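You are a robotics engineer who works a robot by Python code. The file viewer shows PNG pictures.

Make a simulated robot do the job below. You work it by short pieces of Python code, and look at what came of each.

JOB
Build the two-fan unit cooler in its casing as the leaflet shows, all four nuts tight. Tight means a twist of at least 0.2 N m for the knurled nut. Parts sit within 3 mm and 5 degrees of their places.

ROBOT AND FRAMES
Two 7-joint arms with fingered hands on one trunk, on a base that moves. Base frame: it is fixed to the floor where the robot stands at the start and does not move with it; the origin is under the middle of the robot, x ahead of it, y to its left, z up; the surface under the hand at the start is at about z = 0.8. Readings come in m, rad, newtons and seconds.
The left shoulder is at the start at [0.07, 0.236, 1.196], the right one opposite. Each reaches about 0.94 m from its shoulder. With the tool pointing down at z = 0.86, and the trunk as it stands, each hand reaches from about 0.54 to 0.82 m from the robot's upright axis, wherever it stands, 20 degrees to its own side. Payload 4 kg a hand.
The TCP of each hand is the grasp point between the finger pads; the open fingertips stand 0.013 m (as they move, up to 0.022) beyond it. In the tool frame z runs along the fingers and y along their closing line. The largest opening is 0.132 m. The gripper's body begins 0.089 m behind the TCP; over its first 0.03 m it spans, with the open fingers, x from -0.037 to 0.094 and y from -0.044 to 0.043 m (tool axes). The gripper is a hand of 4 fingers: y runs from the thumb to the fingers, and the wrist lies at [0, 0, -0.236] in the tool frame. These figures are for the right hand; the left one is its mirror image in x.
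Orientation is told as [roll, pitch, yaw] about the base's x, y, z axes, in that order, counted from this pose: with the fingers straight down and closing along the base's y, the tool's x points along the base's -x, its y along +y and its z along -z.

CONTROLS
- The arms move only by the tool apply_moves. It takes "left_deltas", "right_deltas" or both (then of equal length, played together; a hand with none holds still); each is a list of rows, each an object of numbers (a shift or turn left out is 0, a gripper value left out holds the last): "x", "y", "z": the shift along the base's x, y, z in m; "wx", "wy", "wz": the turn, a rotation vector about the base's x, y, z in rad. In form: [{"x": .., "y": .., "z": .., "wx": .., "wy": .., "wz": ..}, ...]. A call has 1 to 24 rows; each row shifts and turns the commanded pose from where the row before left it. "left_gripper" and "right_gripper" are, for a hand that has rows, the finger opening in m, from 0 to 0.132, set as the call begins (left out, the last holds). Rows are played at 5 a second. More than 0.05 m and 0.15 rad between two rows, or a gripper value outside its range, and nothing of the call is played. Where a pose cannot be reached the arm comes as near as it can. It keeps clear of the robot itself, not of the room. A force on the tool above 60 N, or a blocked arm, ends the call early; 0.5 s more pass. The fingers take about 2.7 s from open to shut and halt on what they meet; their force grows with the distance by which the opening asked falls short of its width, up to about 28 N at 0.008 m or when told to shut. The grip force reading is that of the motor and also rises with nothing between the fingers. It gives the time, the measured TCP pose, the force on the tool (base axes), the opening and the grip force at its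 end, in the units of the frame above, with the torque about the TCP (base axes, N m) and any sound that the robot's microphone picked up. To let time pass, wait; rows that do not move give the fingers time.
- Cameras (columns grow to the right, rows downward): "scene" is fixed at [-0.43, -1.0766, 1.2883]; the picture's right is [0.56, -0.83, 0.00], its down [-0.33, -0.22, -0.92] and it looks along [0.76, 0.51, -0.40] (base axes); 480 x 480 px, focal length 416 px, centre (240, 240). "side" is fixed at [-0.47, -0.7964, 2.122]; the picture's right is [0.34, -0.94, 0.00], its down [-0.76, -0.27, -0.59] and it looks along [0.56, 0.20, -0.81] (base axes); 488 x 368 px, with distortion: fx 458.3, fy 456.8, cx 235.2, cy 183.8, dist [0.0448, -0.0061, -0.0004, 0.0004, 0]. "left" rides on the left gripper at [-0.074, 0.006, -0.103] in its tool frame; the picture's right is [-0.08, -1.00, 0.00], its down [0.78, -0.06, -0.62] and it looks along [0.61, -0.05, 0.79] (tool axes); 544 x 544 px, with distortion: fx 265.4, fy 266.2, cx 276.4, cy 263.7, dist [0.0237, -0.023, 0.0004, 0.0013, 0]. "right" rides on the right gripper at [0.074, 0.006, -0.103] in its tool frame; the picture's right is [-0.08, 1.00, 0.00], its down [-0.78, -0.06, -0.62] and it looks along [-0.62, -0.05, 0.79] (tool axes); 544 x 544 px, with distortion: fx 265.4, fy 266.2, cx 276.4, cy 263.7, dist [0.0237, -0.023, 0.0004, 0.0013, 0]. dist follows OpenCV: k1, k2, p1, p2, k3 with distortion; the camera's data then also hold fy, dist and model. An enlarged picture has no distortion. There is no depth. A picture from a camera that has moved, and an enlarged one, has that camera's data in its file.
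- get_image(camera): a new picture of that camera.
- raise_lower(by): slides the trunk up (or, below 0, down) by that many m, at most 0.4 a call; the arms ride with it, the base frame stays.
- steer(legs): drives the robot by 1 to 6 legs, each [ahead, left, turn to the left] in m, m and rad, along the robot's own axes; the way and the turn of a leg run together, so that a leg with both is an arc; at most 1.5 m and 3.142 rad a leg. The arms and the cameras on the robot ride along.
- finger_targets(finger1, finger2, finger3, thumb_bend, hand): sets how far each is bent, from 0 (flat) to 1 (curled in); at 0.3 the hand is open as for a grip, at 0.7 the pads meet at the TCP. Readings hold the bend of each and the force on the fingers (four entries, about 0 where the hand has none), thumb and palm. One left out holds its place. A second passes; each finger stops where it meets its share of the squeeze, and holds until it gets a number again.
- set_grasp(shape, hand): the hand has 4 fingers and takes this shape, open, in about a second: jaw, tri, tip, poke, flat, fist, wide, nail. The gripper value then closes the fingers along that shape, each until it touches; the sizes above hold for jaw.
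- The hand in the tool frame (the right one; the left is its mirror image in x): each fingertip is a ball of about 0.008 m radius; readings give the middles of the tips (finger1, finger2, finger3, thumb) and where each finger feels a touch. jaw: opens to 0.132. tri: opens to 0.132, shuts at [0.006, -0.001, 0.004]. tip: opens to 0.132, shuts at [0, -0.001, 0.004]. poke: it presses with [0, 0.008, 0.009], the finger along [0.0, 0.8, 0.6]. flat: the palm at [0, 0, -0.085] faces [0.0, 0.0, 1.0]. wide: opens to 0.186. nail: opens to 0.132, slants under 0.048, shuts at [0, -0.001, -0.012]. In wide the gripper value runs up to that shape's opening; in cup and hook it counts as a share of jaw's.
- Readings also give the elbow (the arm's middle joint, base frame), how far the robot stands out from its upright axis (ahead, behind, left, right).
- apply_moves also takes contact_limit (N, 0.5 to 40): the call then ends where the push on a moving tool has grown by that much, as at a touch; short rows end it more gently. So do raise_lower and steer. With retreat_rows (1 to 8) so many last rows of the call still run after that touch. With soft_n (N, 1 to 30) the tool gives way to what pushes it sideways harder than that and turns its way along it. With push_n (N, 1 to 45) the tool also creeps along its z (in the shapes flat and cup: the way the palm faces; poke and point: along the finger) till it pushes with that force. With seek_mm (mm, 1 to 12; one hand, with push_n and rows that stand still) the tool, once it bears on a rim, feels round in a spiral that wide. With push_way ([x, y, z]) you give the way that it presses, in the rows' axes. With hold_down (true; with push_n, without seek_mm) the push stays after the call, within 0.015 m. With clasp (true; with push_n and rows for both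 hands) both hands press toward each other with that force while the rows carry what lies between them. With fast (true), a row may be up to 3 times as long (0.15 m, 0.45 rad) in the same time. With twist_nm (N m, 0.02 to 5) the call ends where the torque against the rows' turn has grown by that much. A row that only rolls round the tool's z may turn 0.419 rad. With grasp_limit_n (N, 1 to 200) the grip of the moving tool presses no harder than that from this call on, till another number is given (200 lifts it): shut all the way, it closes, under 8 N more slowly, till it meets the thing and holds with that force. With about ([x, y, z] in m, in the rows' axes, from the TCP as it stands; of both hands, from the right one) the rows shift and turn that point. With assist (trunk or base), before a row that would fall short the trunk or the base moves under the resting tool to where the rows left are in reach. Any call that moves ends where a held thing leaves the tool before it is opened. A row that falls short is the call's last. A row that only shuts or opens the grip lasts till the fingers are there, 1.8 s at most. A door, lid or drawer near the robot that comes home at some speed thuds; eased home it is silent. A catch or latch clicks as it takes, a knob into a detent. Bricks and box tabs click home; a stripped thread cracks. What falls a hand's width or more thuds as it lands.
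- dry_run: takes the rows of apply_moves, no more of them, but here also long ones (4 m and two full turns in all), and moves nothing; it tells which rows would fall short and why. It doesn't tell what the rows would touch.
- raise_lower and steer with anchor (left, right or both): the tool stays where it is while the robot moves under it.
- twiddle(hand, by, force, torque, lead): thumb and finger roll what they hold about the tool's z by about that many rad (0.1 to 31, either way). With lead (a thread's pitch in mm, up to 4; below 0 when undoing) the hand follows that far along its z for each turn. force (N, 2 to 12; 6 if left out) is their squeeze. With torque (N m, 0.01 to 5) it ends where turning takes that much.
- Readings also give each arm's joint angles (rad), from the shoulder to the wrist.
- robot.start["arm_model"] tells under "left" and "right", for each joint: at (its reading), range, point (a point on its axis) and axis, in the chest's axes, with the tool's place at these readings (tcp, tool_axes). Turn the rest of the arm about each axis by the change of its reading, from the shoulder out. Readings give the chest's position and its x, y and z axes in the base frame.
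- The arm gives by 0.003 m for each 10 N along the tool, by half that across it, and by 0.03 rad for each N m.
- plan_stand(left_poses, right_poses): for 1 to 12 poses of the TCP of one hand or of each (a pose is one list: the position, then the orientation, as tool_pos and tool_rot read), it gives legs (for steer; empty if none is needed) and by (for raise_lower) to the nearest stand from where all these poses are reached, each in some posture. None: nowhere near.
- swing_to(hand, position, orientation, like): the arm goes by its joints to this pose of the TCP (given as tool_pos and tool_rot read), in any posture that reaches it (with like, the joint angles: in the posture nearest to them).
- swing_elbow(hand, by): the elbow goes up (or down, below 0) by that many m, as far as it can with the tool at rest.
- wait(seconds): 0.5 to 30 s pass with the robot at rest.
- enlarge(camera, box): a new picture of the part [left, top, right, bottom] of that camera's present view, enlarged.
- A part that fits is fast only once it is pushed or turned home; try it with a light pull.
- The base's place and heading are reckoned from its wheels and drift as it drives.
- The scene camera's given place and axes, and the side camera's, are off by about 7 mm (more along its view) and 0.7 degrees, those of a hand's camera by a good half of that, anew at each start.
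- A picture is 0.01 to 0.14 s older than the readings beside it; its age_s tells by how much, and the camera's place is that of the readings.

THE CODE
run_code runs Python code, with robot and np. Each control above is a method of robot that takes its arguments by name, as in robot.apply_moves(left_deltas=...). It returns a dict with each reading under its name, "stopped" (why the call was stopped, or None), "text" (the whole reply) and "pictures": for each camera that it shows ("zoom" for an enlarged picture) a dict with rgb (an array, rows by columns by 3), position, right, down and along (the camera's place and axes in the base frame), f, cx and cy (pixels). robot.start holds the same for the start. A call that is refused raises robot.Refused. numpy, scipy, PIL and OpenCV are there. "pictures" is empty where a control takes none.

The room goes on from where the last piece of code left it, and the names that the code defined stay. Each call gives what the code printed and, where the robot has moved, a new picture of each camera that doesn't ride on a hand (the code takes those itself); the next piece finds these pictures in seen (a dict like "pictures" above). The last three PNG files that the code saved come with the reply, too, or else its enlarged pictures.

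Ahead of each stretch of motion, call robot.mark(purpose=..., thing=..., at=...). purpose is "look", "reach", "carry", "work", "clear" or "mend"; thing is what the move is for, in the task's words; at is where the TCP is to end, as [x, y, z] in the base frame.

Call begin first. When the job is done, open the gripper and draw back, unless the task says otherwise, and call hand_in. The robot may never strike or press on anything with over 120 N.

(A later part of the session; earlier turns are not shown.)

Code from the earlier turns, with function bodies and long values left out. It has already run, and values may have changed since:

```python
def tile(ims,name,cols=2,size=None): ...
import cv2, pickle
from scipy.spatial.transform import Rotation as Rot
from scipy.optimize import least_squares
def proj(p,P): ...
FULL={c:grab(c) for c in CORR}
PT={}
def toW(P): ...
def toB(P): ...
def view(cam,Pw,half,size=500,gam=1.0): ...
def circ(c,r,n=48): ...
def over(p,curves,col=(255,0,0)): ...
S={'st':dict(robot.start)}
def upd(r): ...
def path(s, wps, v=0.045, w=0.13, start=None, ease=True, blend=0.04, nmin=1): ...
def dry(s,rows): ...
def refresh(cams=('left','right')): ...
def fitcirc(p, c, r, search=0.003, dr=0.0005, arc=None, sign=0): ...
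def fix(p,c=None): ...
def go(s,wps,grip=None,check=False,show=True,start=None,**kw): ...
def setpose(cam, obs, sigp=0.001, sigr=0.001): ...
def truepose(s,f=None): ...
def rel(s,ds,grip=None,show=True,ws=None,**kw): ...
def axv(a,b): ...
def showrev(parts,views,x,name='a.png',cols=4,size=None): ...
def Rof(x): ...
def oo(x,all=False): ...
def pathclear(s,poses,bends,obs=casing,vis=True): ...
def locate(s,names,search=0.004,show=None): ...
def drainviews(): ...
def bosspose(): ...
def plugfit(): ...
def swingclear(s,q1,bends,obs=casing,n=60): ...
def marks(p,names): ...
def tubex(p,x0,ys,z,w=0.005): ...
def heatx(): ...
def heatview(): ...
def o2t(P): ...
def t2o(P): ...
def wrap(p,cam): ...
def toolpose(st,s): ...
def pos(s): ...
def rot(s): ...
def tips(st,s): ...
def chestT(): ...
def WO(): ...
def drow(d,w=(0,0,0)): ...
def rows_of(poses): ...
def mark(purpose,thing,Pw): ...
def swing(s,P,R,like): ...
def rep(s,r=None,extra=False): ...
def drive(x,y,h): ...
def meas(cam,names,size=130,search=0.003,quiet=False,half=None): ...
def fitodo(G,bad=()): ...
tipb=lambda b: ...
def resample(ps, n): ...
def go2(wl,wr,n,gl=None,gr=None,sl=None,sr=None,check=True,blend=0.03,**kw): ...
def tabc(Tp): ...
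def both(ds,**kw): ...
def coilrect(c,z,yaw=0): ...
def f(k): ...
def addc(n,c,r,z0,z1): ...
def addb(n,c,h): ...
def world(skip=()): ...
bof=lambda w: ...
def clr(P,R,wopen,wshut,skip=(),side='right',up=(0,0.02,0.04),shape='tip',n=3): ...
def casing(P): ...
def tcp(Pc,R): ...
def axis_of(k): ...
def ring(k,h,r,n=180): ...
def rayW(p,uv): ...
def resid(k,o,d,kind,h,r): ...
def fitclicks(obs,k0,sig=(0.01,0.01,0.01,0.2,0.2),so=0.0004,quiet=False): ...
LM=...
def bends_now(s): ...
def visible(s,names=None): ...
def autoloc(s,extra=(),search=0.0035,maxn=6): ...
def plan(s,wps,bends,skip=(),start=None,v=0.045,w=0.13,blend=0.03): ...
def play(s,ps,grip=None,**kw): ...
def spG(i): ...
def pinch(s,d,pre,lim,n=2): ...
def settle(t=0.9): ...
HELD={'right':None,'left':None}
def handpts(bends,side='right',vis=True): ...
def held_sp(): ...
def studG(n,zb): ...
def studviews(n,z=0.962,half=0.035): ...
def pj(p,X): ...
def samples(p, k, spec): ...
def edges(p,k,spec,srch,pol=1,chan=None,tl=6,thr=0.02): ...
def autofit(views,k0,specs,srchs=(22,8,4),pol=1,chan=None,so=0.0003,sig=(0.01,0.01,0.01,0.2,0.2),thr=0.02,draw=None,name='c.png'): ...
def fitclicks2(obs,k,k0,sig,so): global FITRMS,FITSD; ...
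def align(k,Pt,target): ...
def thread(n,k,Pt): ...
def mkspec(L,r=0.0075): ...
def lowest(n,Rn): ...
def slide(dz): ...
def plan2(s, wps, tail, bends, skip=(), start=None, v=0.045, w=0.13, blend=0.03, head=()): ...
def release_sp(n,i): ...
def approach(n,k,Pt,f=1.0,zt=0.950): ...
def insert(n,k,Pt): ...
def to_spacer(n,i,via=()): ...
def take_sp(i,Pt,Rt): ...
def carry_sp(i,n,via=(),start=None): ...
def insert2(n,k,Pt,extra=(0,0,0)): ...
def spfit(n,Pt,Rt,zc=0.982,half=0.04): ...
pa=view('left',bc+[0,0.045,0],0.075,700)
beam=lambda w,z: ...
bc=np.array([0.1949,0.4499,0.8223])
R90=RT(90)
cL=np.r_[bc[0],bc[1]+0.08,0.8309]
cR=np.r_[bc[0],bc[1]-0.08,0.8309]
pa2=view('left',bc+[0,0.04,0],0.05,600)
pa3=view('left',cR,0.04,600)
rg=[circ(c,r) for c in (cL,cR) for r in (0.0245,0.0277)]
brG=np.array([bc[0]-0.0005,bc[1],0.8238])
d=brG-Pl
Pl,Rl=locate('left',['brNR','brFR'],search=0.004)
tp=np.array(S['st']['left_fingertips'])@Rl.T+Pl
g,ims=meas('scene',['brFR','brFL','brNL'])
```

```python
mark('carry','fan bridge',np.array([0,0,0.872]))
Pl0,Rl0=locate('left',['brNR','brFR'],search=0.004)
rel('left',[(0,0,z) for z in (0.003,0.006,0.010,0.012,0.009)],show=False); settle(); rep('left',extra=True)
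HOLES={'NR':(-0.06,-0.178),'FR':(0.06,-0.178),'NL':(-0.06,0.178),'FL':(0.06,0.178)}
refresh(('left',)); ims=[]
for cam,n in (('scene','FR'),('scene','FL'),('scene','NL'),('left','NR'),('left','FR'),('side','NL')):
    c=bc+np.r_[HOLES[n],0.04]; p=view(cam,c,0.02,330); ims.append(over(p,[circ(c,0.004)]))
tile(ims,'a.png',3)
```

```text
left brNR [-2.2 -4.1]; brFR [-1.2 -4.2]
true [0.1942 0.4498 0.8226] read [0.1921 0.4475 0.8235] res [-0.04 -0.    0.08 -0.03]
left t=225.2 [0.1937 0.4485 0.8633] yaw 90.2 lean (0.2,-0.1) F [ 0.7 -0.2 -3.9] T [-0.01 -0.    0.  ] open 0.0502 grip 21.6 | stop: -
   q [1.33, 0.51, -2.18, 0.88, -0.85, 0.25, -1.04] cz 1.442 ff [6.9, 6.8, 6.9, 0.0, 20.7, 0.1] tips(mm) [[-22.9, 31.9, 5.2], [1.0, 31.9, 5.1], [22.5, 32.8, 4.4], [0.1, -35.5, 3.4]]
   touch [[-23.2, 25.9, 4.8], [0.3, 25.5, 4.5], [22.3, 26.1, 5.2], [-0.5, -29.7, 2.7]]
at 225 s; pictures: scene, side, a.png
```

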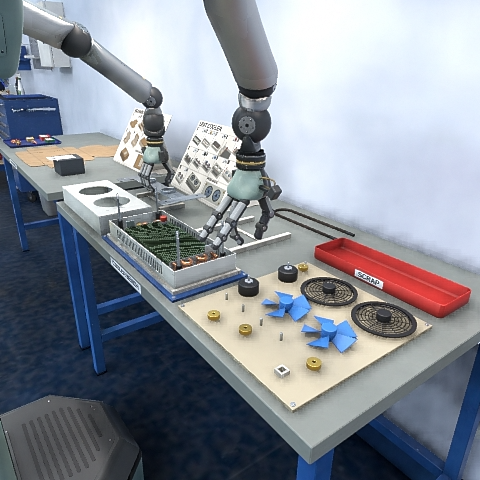

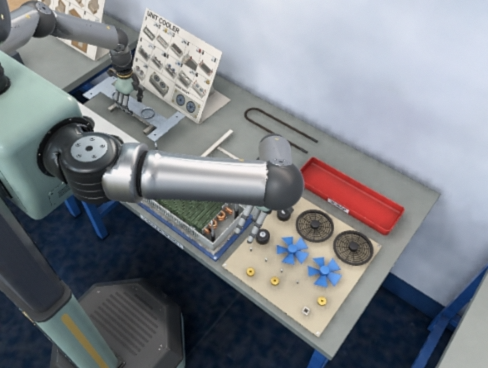

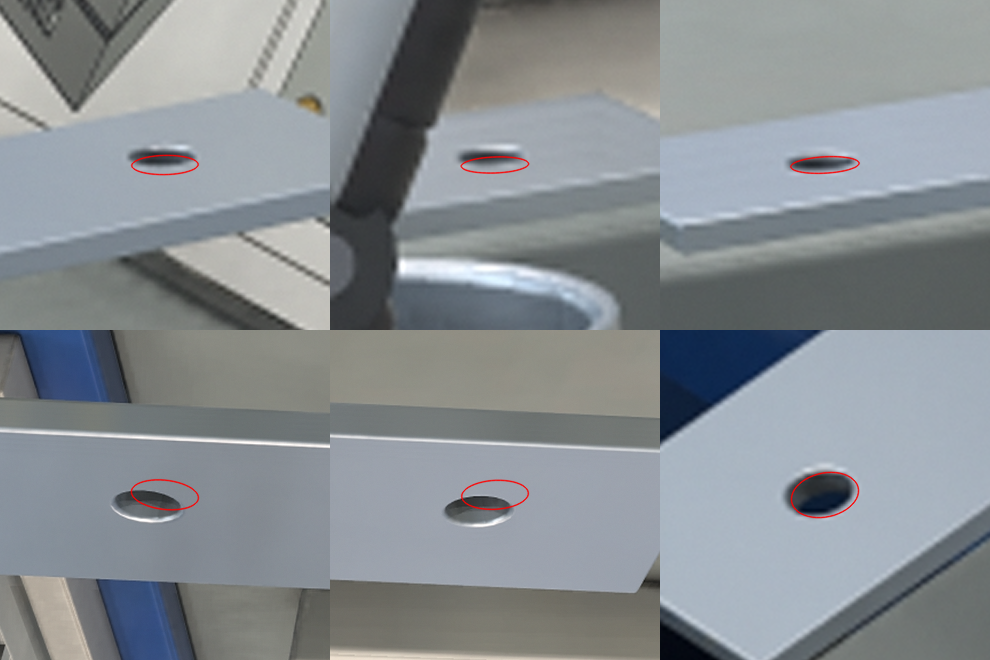

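```python
def held_br():
    P=[[x,y,0.0023] for x in np.linspace(-0.195,0.195,27) for y in (-0.024,0,0.024)]+[[s*x,y,0.0023] for s in (1,-1) for x in (0.165,0.178,0.191) for y in np.linspace(-0.077,0.077,16)]
    return (np.array(P),np.full(len(P),0.004))
HELD['left']=held_br(); P0=Pl0+[0,0,0.0405]; brT=np.array([-0.0007,-0.0001,0.9635]); tl=[0.008,0.006,0.004,0.002,0.001]
ps,c,ok=plan2('left',[(np.array([0.19,0.445,0.975]),R90),(np.array([0.02,0.04,0.987]),R90),(brT+[0,0,sum(tl)],R90)],tl,[bof(0.05)]*4,start=(P0,rot('left')),v=0.038,blend=0.035)
assert ok and c>0.008
play('left',ps); settle(1.2); rep('left',extra=True)
def holeviews(z,cams=('scene','side','right','left'),half=0.016,size=260,name='a.png'):
    refresh(); ims=[]; PH={}
    for cam in cams:
        for n in HOLES:
            c=np.r_[HOLES[n],z-0.006]
            try:
                f=fix(FULL[cam]); uv=proj(f,toB(c))[0]; assert 5<uv[0]<f['rgb'].shape[1]-5 and 5<uv[1]<f['rgb'].shape[0]-5 and (toB(c)-f['position'])@f['along']>0
                p=view(cam,c,half,size); PH[cam,n]=p; im=over(p,[circ(np.r_[HOLES[n],z],0.004),circ(toW(PT['s'+n]),0.002)])
            except AssertionError: im=np.zeros((size,size,3),np.uint8)
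            cv2.putText(im,cam+' '+n,(2,14),0,0.5,(255,0,255),1); ims.append(im)
    tile(ims,name,4); return PH
PH=holeviews(0.9632,size=330,half=0.02)
```

```text
22 rows; clearance (0.0099, 'studNL') [-0.001 -0.     0.964] every row is in reach
left t=229.8 [-0.0026 -0.0026  0.9638] yaw 89.7 lean (-0.1,-0.1) F [ 0.1  0.8 -4.9] T [ 0.01  0.03 -0.02] open 0.05 grip 22.2 | stop: -
left t=229.8 [-0.0026 -0.0026  0.9638] yaw 89.7 lean (-0.1,-0.1) F [ 0.1  0.8 -4.9] T [ 0.01  0.03 -0.02] open 0.05 grip 22.2 | stop: -
   q [1.39, -0.09, -1.91, 1.51, -1.24, -0.16, 0.02] cz 1.4464 ff [7.0, 6.9, 6.9, 0.1, 20.5, 0.0] tips(mm) [[-22.9, 31.9, 5.2], [1.0, 31.9, 5.1], [22.5, 32.8, 4.4], [0.1, -35.5, 3.4]]
   touch [[-23.1, 26.5, 4.4], [-0.1, 25.8, 5.2], [23.5, 25.7, 4.7], [0.3, -29.9, 3.1]]
at 230 s; pictures: scene, side, a.png
```

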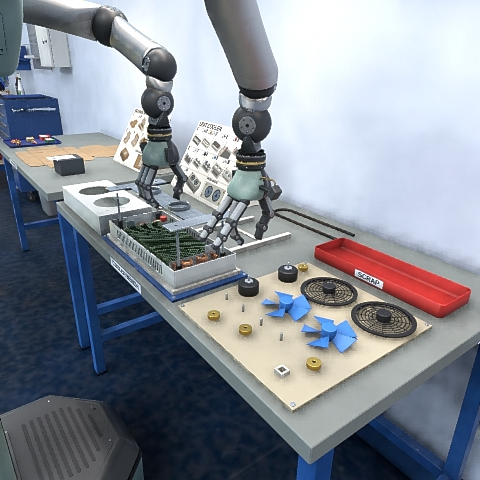

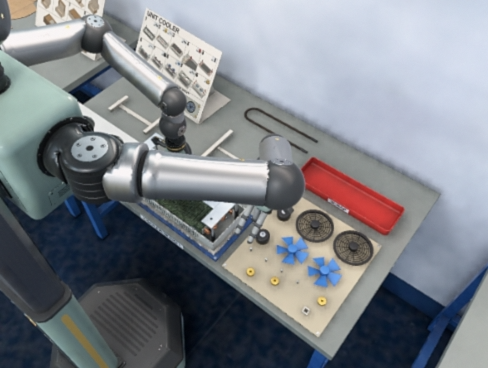

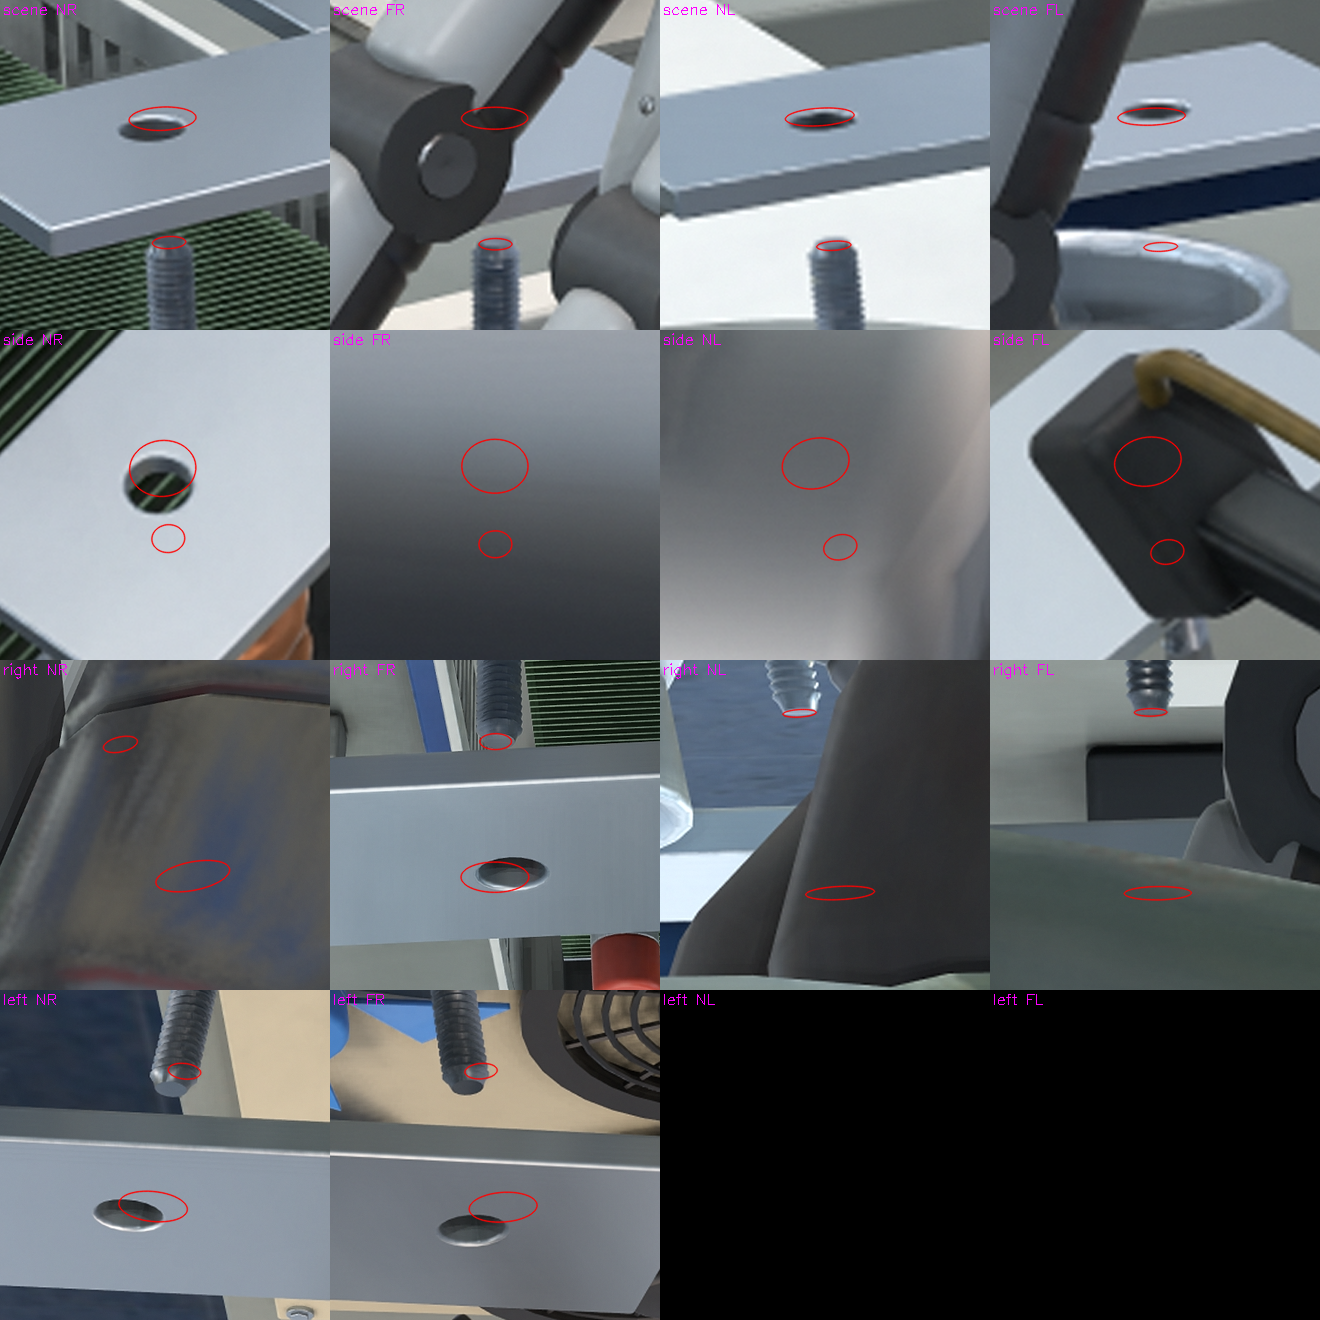

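```python
for n in ['brNR','brFR','brNL','brFL']: LM.remove(n)
print(setpose('left',[(PH['left','NR'],np.array([171.,98.]),toW(PT['sNR'])),(PH['left','FR'],np.array([136.,97.]),toW(PT['sFR']))]))
Pr,Rr=autoloc('right')
def fitrigid(obs,x0,sig=(0.01,)*3+(0.03,)*3):
    D=[(rayW(p,uv),np.array(X,float)) for p,uv,X in obs]; x0=np.array(x0,float)
    def f(x):
        R=Rot.from_rotvec(x[3:]).as_matrix(); r=[]
        for (o,d),X in D: v=R@X+x[:3]-o; r+=list((v-d*(v@d))/0.0003)
        return np.r_[r,(x-x0)/np.array(sig)]
    s=least_squares(f,x0,x_scale=0.001); cov=np.linalg.inv(s.jac.T@s.jac)
    print('pos',s.x[:3],'rot deg',np.round(np.degrees(s.x[3:]),2),'sd',np.round(np.sqrt(np.diag(cov))*[1000,1000,1000,57,57,57],2),'res',np.round(np.linalg.norm(s.fun[:-6].reshape(-1,3),axis=1)*0.3,2)); return s.x
Hx=lambda n:np.r_[HOLES[n],0]
xb=fitrigid([(PH['scene','NR'],(152,128),Hx('NR')),(PH['scene','NL'],(161,119),Hx('NL')),(PH['scene','FL'],(165,110),Hx('FL')),(PH['side','NR'],(158,154),Hx('NR')),(PH['right','FR'],(183,213),Hx('FR')),(PH['left','NR'],(128,225),Hx('NR')),(PH['left','FR'],(143,240),Hx('FR'))],[0,0,0.963,0,0,0])
for n in HOLES: print(n,Rot.from_rotvec(xb[3:]).as_matrix()@Hx(n)+xb[:3]-np.r_[toW(PT['s'+n])])
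```

```text
(array([-0.0004, -0.0005, -0.    ,  0.0017, -0.002 , -0.0002]), array([-0.0357, -0.0591,  0.0691,  0.021 ]))
right nut1 [0.2 0.8]; bNL [-0.1  0.4]; nut4 [-1.   0.1]; jNR [0.1 0.3]; bFL [-0.9 -0. ]
true [ 0.0534 -0.2925  0.9438] read [ 0.0519 -0.2927  0.944 ] res [ 0.22 -0.24 -0.19  0.04 -0.06  0.06 -0.08  0.06  0.11  0.05]
pos [-0.0009 -0.0007  0.9633] rot deg [ 0.12 -0.6  -0.28] sd [0.15 0.23 0.14 0.04 0.12 0.04] res [0.19 0.04 0.05 0.18 0.33 0.22 0.07]
NR [-0.0018 -0.0005  0.0153]
FR [-0.0016 -0.0009  0.0165]
NL [-0.0001 -0.0005  0.016 ]
FL [ 0.0001 -0.0009  0.0173]
at 230 s; pictures: l1.png
```

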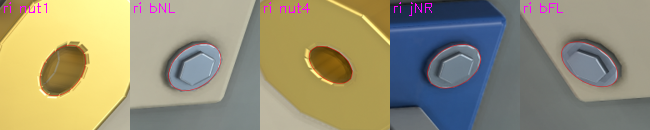

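```python
w=-xb[3:]; d=np.r_[-xb[:2],0]
ds=[d*0.6+[0,0,-0.003],d*0.4+[0,0,-0.004],(0,0,-0.003),(0,0,-0.003),(0,0,-0.003),(0,0,-0.004),(0,0,-0.005)]+[(0,0,-0.005)]*12+[(0,0,-0.003)]
print(sum(x[2] for x in ds))
r=rel('left',ds,ws=[w*0.6,w*0.4]+[w*0]*18,contact_limit=5,show=False); settle(); rep('left',extra=True)
refresh()
ims=[view('scene',np.r_[HOLES[n],0.87],0.025,400)['rgb'] for n in ('NR','NL')]+[view('scene',np.array([-0.036,-0.02,0.866]),0.03,400)['rgb'],view('right',np.r_[HOLES['FR'],0.87],0.03,400)['rgb'],view('left',np.r_[HOLES['NR'],0.87],0.03,400)['rgb'],view('left',np.r_[HOLES['FR'],0.87],0.03,400)['rgb']]
tile(ims,'a.png',3)
```

```text
-0.08800000000000001
left t=232.9 [ 0.006  -0.0036  0.9227] yaw 90.1 lean (-0.3,0.3) F [ 9.1 -1.   3.8] T [ 0.   -0.24 -0.01] open 0.0296 grip 21.7 | stop: stopped in row 13 (left hand): the force on the tool changed by as much as was asked; the commanded pose now l
   q [1.33, -0.11, -1.98, 1.41, -1.15, -0.19, -0.05] cz 1.4466 ff [0.0, 0.0, 0.0, 0.0, 15.8, 0.0] tips(mm) [[-22.3, 14.0, 2.0], [-0.3, 12.9, 2.4], [23.1, 14.4, 2.1], [-0.3, -19.6, -0.3]]
   touch [None, None, None, [-0.3, -20.6, 11.4]]
at 234 s; pictures: scene, side, a.png
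```

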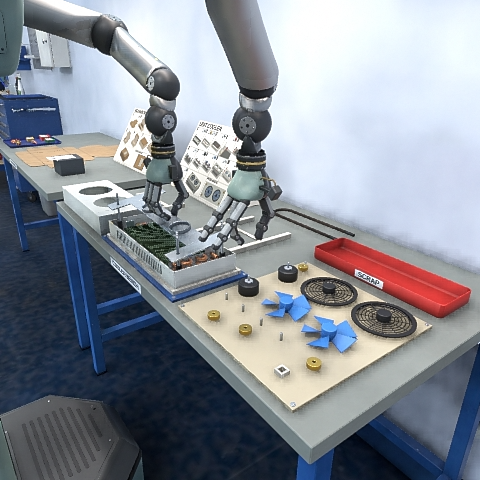

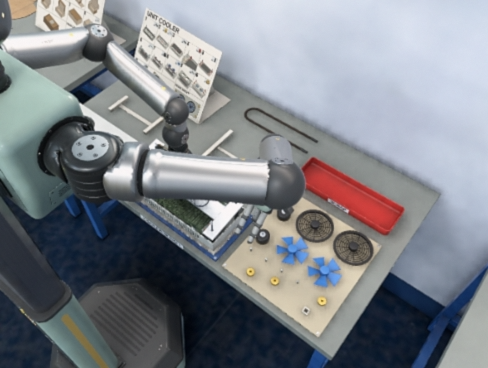

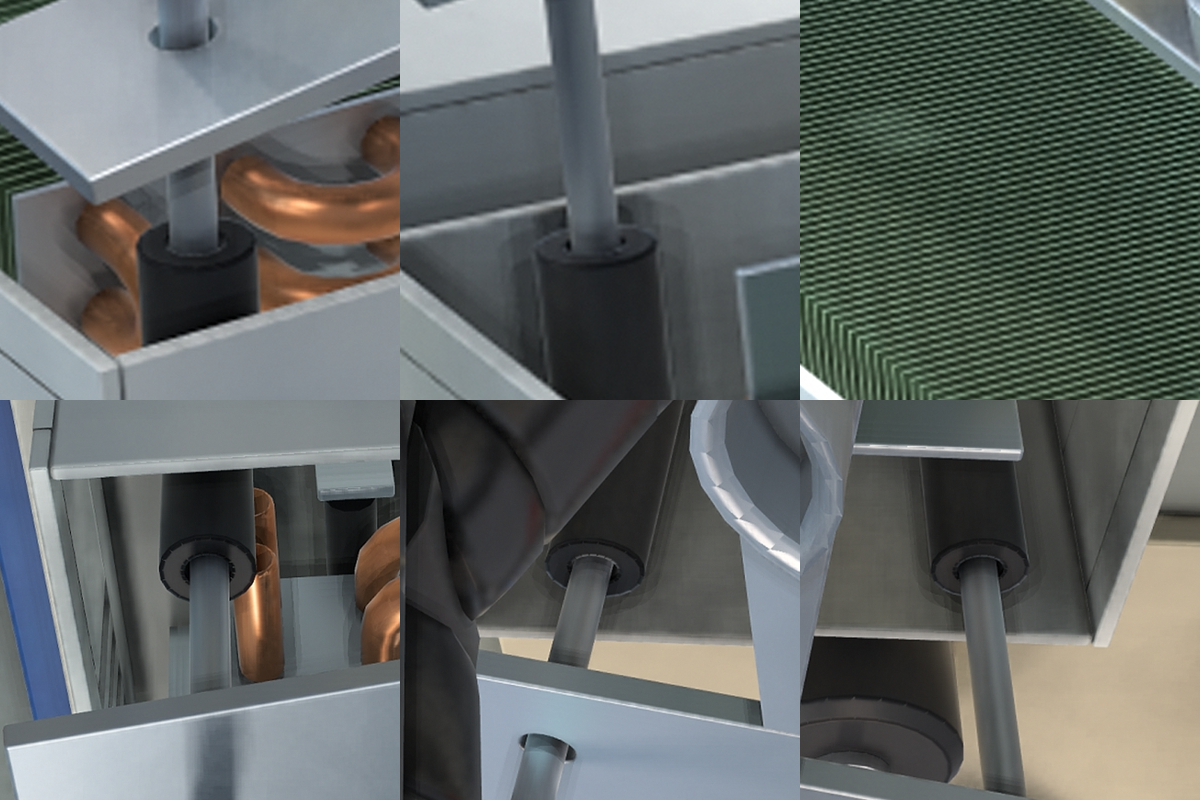

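```python
print(S['last']['text'][-900:])
tile([FULL['left']['rgb'],FULL['right']['rgb'],view('scene',np.array([0,0,0.91]),0.17,544)['rgb'],view('scene',np.array([0.01,0,0.915]),0.06,544)['rgb']],'a.png',2)
```

```text
-0.01, -0.04]
right_opening: 0.0296
right_gripper_force: 0.1
right_shape: tip
right_bend: [0.02, 0.61, 0.01, 0.61]
right_finger forces: [0.0, 0.1, 0.0, 0.0, 0.0, 0.1]
right_fingertips: [[0.0222, 0.1002, -0.0113], [-0.0005, 0.0223, 0.0066], [-0.0232, 0.1032, -0.0118], [0.0009, -0.0259, 0.0032]]
right_joint angles: [1.531, 1.038, -2.145, 1.735, -0.969, -0.119, -0.892]
right_elbow: [0.0376, -0.7018, 1.4189]
left joints allow a turn about the tool's z of: [3.316, -3.142]
trunk travel left (down, up): [-0.926, 0.014]
robot x, y, heading: [-0.0474, -0.1209, -0.33]
stands out: [0.525, 0.288, 0.296, 0.605]
chest position: [-0.0404, -0.1232, 1.4466]
chest axes: [[0.9466, -0.3223, -0.0047], [0.3223, 0.9466, 0.002], [0.0038, -0.0034, 1.0]]
stopped in row 13 (left hand): the force on the tool changed by as much as was asked; the commanded pose now lies on the row's line, as far along as the tool got
at 236 s; pictures: a.png
```

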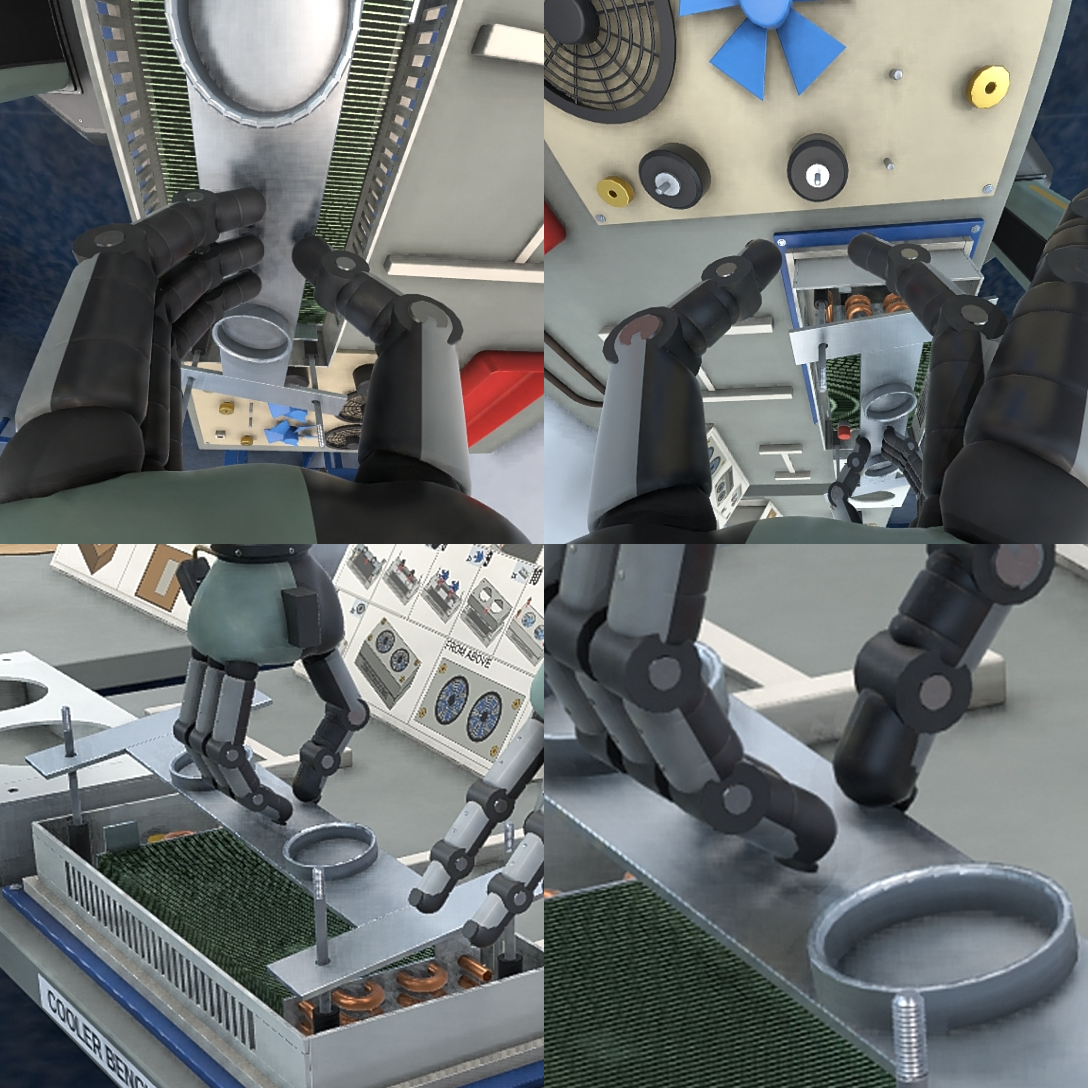

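```python
upd(robot.wait(seconds=0.5)); rep('left',extra=True)
refresh(); PH={}; ims=[]
for cam,n,z in (('scene','NR',0.895),('scene','NL',0.92),('scene','FL',0.935),('right','FR',0.912),('left','NR',0.895),('left','FR',0.912)):
    p=view(cam,np.r_[HOLES[n],z],0.025,400); PH[cam,n]=p; ims.append(over(p,[circ(np.r_[HOLES[n],z],0.004),circ(toW(PT['s'+n]),0.002)]))
tile(ims,'a.png',3)
```

```text
left t=238.8 [ 0.0054 -0.0023  0.9215] yaw 90.2 lean (-0.5,0.3) F [11.1  0.1  5. ] T [-0.01 -0.23 -0.02] open 0.0265 grip 22.3 | stop: -
   q [1.33, -0.12, -1.98, 1.41, -1.15, -0.19, -0.05] cz 1.4465 ff [0.1, 0.0, 0.1, 0.0, 16.6, 0.0] tips(mm) [[-23.0, 11.3, 1.5], [0.8, 12.0, 2.0], [22.7, 11.7, 1.9], [-0.1, -19.3, 1.8]]
   meanF [11.3 -0.6  5.3]   touch [None, None, None, [-0.1, -19.9, 10.6]]
at 239 s; pictures: scene, side, a.png
```

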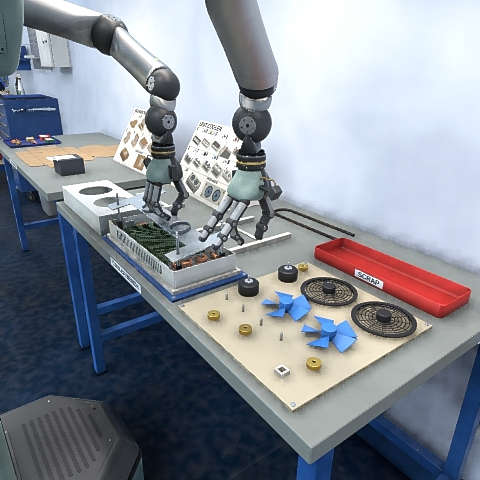

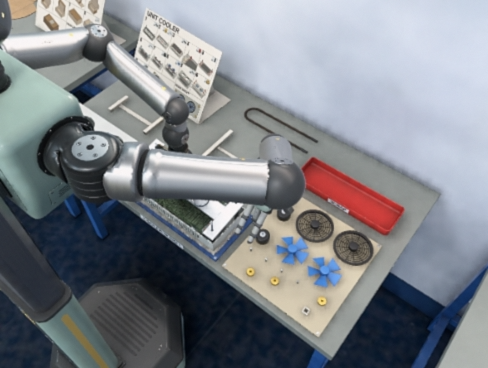

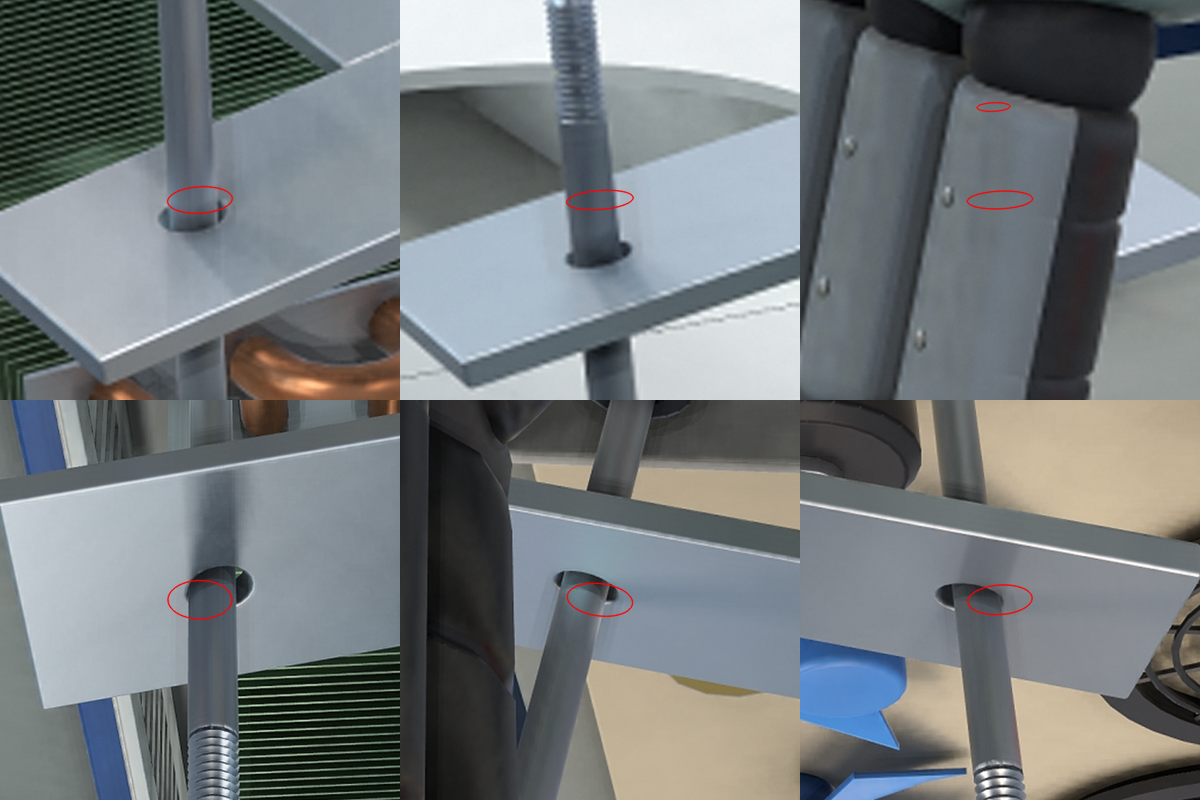

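```python
mark('mend','fan bridge: regrip, it wedged on the studs',np.array([0,0,0.912]))
HELD['left']=None
rel('left',[(0,0,0.002),(0,0,0.003),(0,0,0.001),(0,0,0),(0,0,0),(0,0,0)],grip=0.076,show=False); settle(); rep('left',extra=True)
refresh()
tile([FULL['left']['rgb'],view('scene',np.array([0,0,0.90]),0.17,544)['rgb']],'a.png',2)
```

```text
left t=241.1 [-0.0025 -0.0021  0.9246] yaw 90.0 lean (0.3,0.2) F [ 0.1 -0.3  1.2] T [-0.    0.01  0.02] open 0.0763 grip 0.0 | stop: -
   q [1.33, -0.11, -1.97, 1.42, -1.16, -0.18, -0.04] cz 1.4469 ff [0.0, 0.0, 0.0, 0.1, 0.1, 0.0] tips(mm) [[-22.8, 46.8, 5.3], [0.0, 46.1, 4.7], [22.7, 45.7, 4.7], [0.5, -48.1, 2.6]]
   meanF [-0.4  0.3  0.2]
at 241 s; pictures: scene, side, a.png
```

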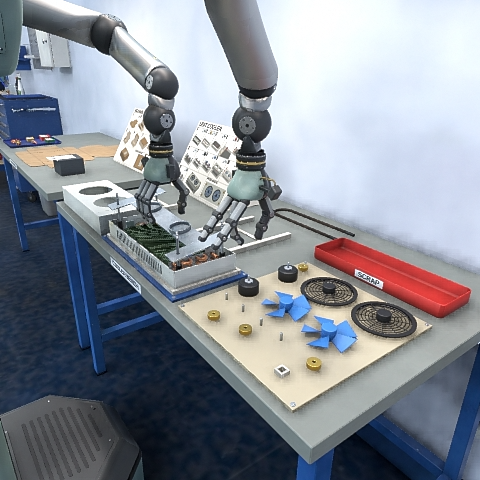

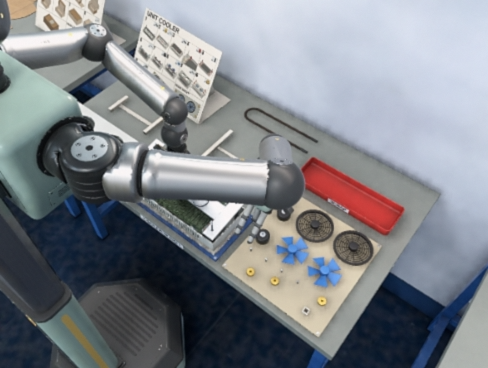

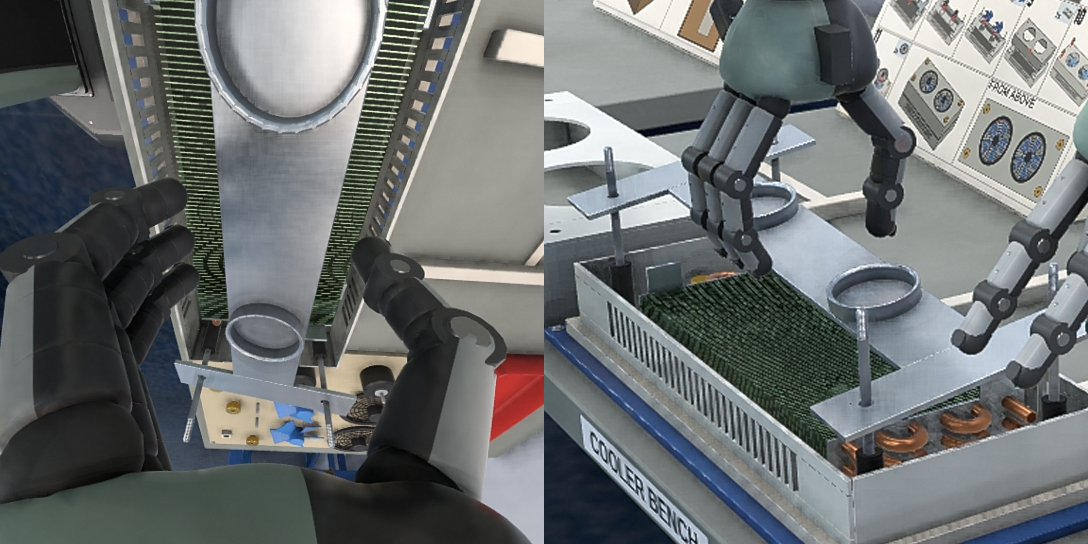

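```python
PH={}; ims=[]
for cam,n,z in (('scene','NR',0.893),('scene','NL',0.913),('right','FR',0.9105),('left','NR',0.893),('left','FR',0.9105)):
    p=view(cam,np.r_[HOLES[n],z],0.016,400); PH[cam,n]=p; ims.append(over(p,[circ(np.r_[HOLES[n],z],0.004)]))
for n in ('NR','FR'):
    p=view('left',toW(PT['s'+n]),0.016,400); PH['tip',n]=p; ims.append(over(p,[circ(toW(PT['s'+n]),0.002)]))
tile(ims,'a.png',4)
```

```text
at 241 s; pictures: a.png
```

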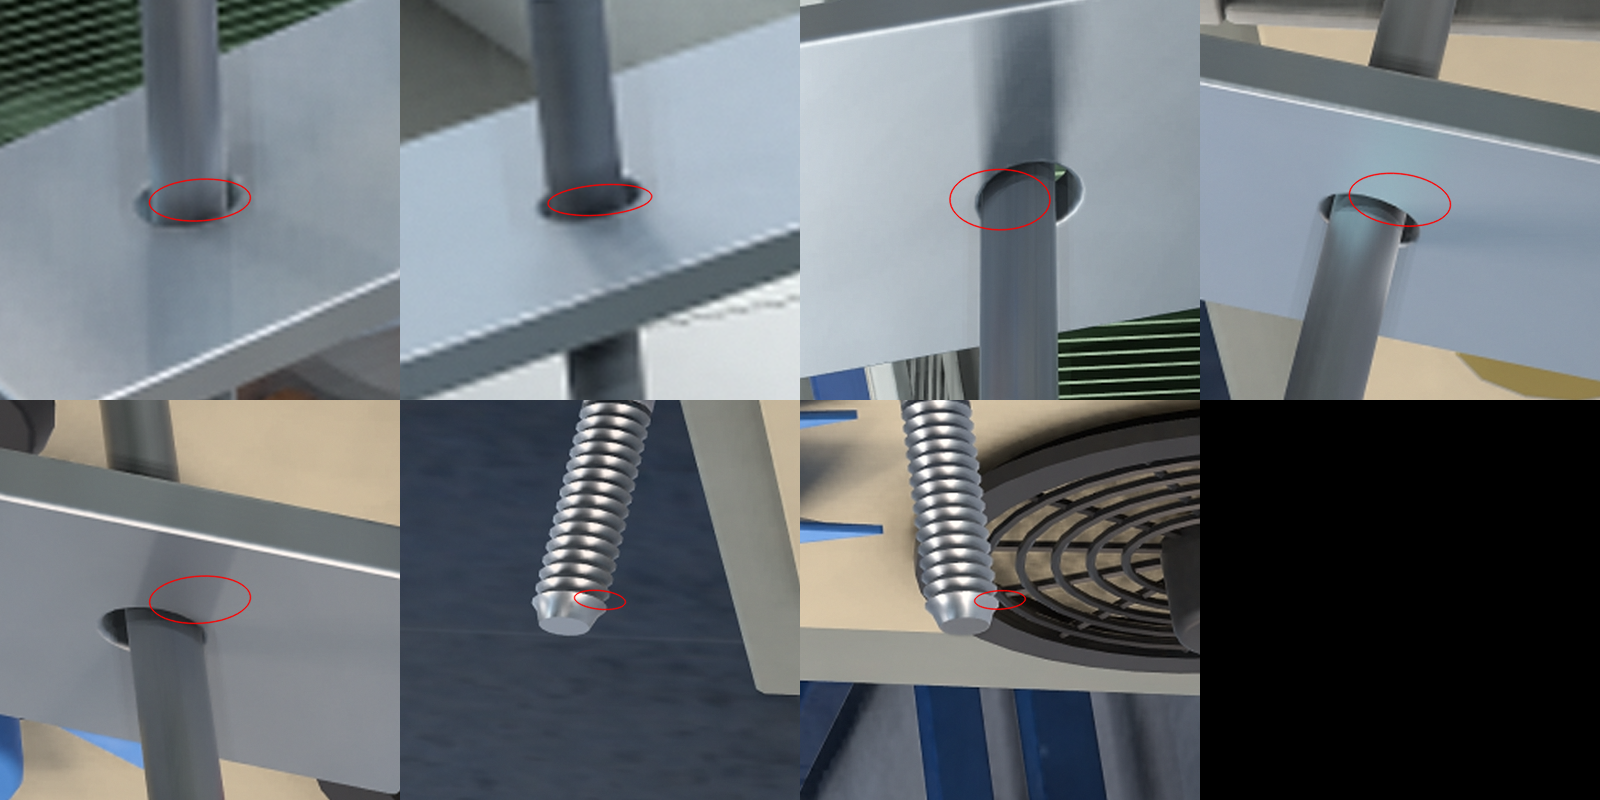

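```python
print(setpose('left',[(PH['tip','NR'],np.array([165.,225.]),toW(PT['sNR'])),(PH['tip','FR'],np.array([165.,226.]),toW(PT['sFR']))]))
xb=fitrigid([(PH['scene','NR'],(190,200),Hx('NR')),(PH['scene','NL'],(190,199),Hx('NL')),(PH['left','NR'],(171,219),Hx('NR')),(PH['left','FR'],(153,230),Hx('FR'))],[0,0,0.912,0.056,-0.145,0],sig=(0.001,0.001,0.005,0.02,0.02,0.004))
Pl,Rl=truepose('left'); print(Pl,pos('left'))
Rb=Rot.from_rotvec(xb[3:]).as_matrix(); Rg=Rb@R90
# tip centres 4 mm below the plate's mid-plane
Pg=xb[:3]+Rb@np.array([-0.001,0,-0.002-0.004+0.0045]); print(Pg, dry('left',rows_of(path('left',[(Pg,Rg)],start=(Pl,Rl),v=0.004,w=0.03))))
```

```text
(array([-0.0004, -0.0004,  0.0004,  0.0026, -0.0018,  0.0001]), array([-0.0228,  0.0081,  0.0679, -0.0435]))
pos [-0.0009  0.0003  0.912 ] rot deg [ 3.27 -8.72 -0.11] sd [0.2  0.36 0.23 0.07 0.2  0.06] res [0.55 0.02 0.42 0.07]
[0.0003 0.     0.9242] [-0.0025 -0.0021  0.9246]
[-0.0017  0.0004  0.9104] every row is in reach
at 241 s; pictures: scene, side
```

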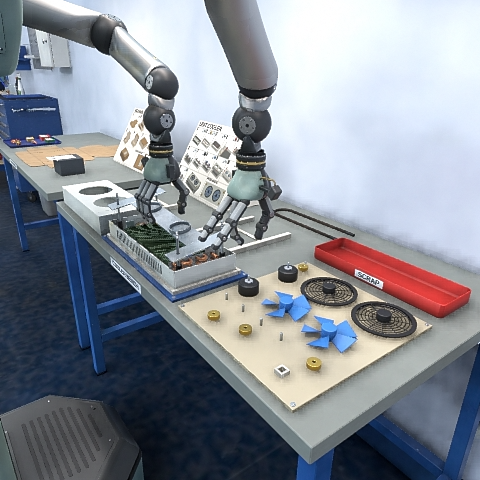

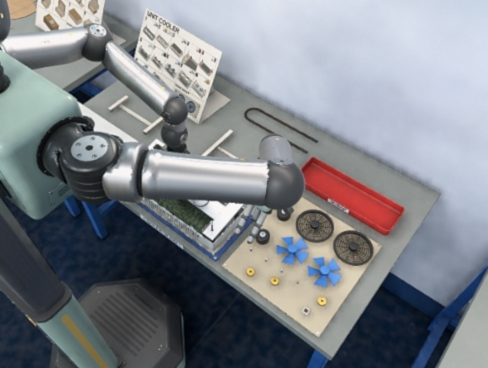

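```python
go('left',[(Pg,Rg)],start=(Pl,Rl),v=0.004,w=0.035,grip=0.068); settle(0.6)
refresh(('left',)); pt=[view('left',toW(PT['s'+n]),0.016,400) for n in ('NR','FR')]
ps_=view('scene',np.array([0,0,0.908]),0.055,544)
tile([over(p,[circ(toW(PT['s'+n]),0.002)]) for p,n in zip(pt,('NR','FR'))]+[ps_['rgb'],FULL['left']['rgb']],'a.png',2); rep('left',extra=True)
```

```text
left t=242.7 [-0.0049 -0.0009  0.9094] yaw 89.7 lean (-8.6,-3.3) F [ 0.3  0.  -0.4] T [-0.02 -0.02  0.  ] open 0.0675 grip 0.1 | stop: -
left t=242.7 [-0.0049 -0.0009  0.9094] yaw 89.7 lean (-8.6,-3.3) F [ 0.3  0.  -0.4] T [-0.02 -0.02  0.  ] open 0.0675 grip 0.1 | stop: -
   q [1.31, -0.19, -2.04, 1.44, -1.19, -0.35, 0.08] cz 1.4469 ff [0.0, 0.1, 0.1, 0.1, 0.1, 0.0] tips(mm) [[-23.4, 42.5, 4.6], [0.6, 42.5, 5.4], [24.0, 41.5, 4.8], [-0.2, -42.8, 4.0]]
at 243 s; pictures: scene, side, a.png
```

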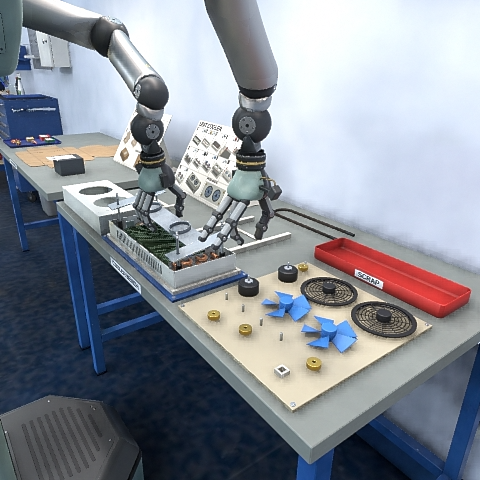

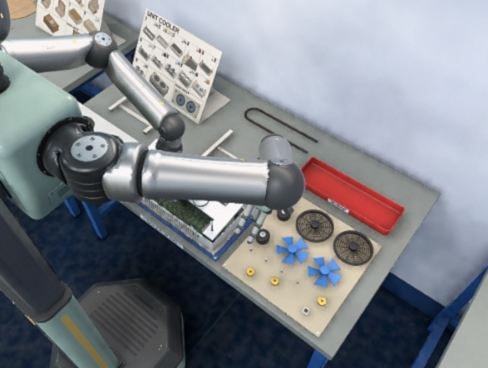

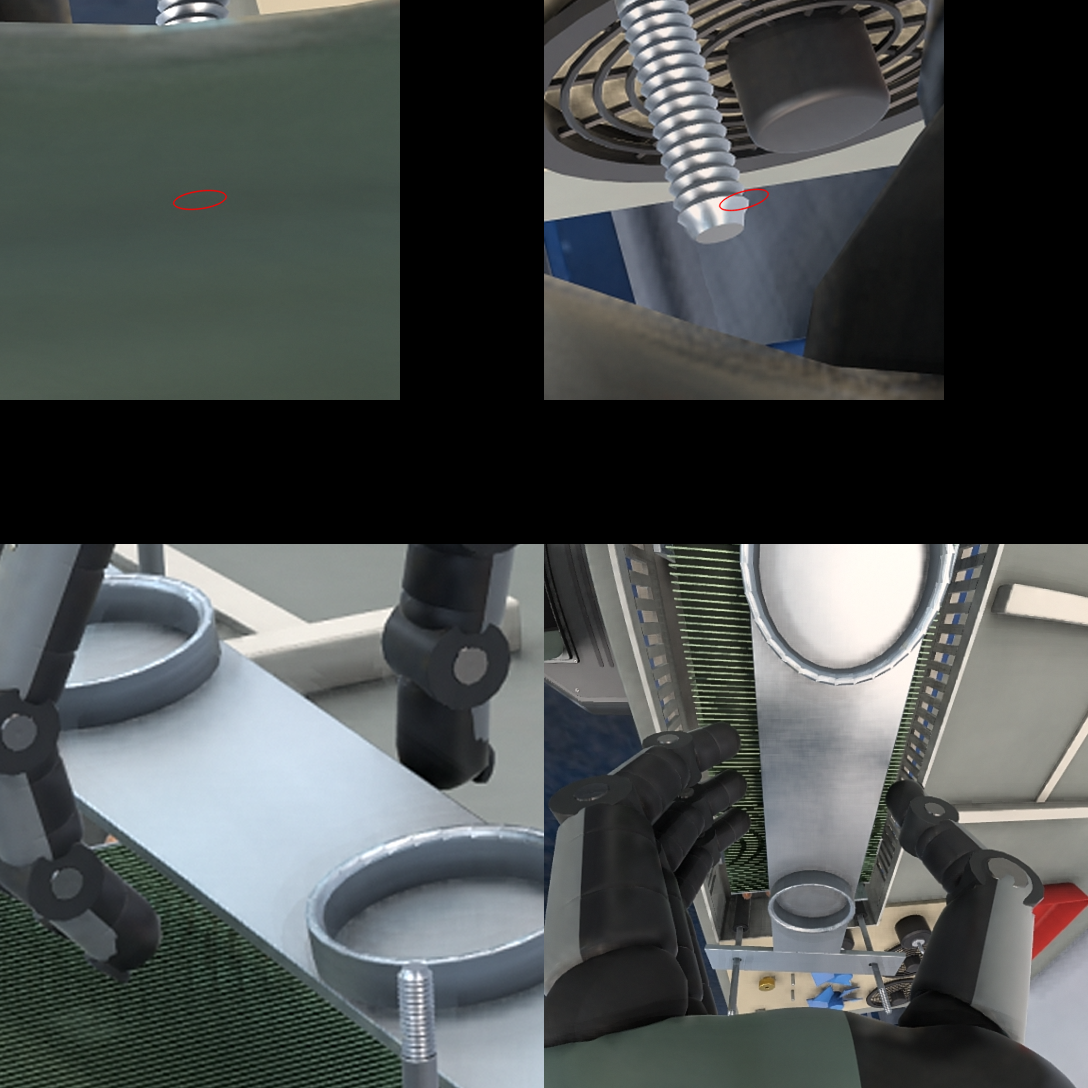

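```python
rel('left',[(0,0,0)],grip=0.0,grasp_limit_n=25,show=False); rel('left',[(0,0,0)]*2,show=False); rep('left',extra=True); settle(0.5)
refresh(('left',)); tile([view('scene',np.array([0,0,0.908]),0.055,544)['rgb'],FULL['left']['rgb']],'a.png',2)
```

```text
left t=245.0 [-0.0046 -0.0009  0.9089] yaw 89.7 lean (-8.6,-3.3) F [ 1.   0.1 -0.1] T [ 0.02 -0.05  0.  ] open 0.0499 grip 24.7 | stop: -
   q [1.31, -0.19, -2.04, 1.44, -1.19, -0.35, 0.08] cz 1.4469 ff [8.3, 8.3, 8.1, 0.1, 25.1, 0.1] tips(mm) [[-23.8, 31.5, 4.5], [-0.2, 30.8, 5.3], [23.4, 31.2, 4.7], [-0.1, -36.5, 3.9]]
   meanF [ 0.2 -0.4 -0.2]   touch [[-22.8, 25.9, 3.9], [-0.1, 25.6, 3.8], [23.1, 26.1, 3.9], [0.2, -30.3, 2.8]]
at 245 s; pictures: scene, side, a.png
```

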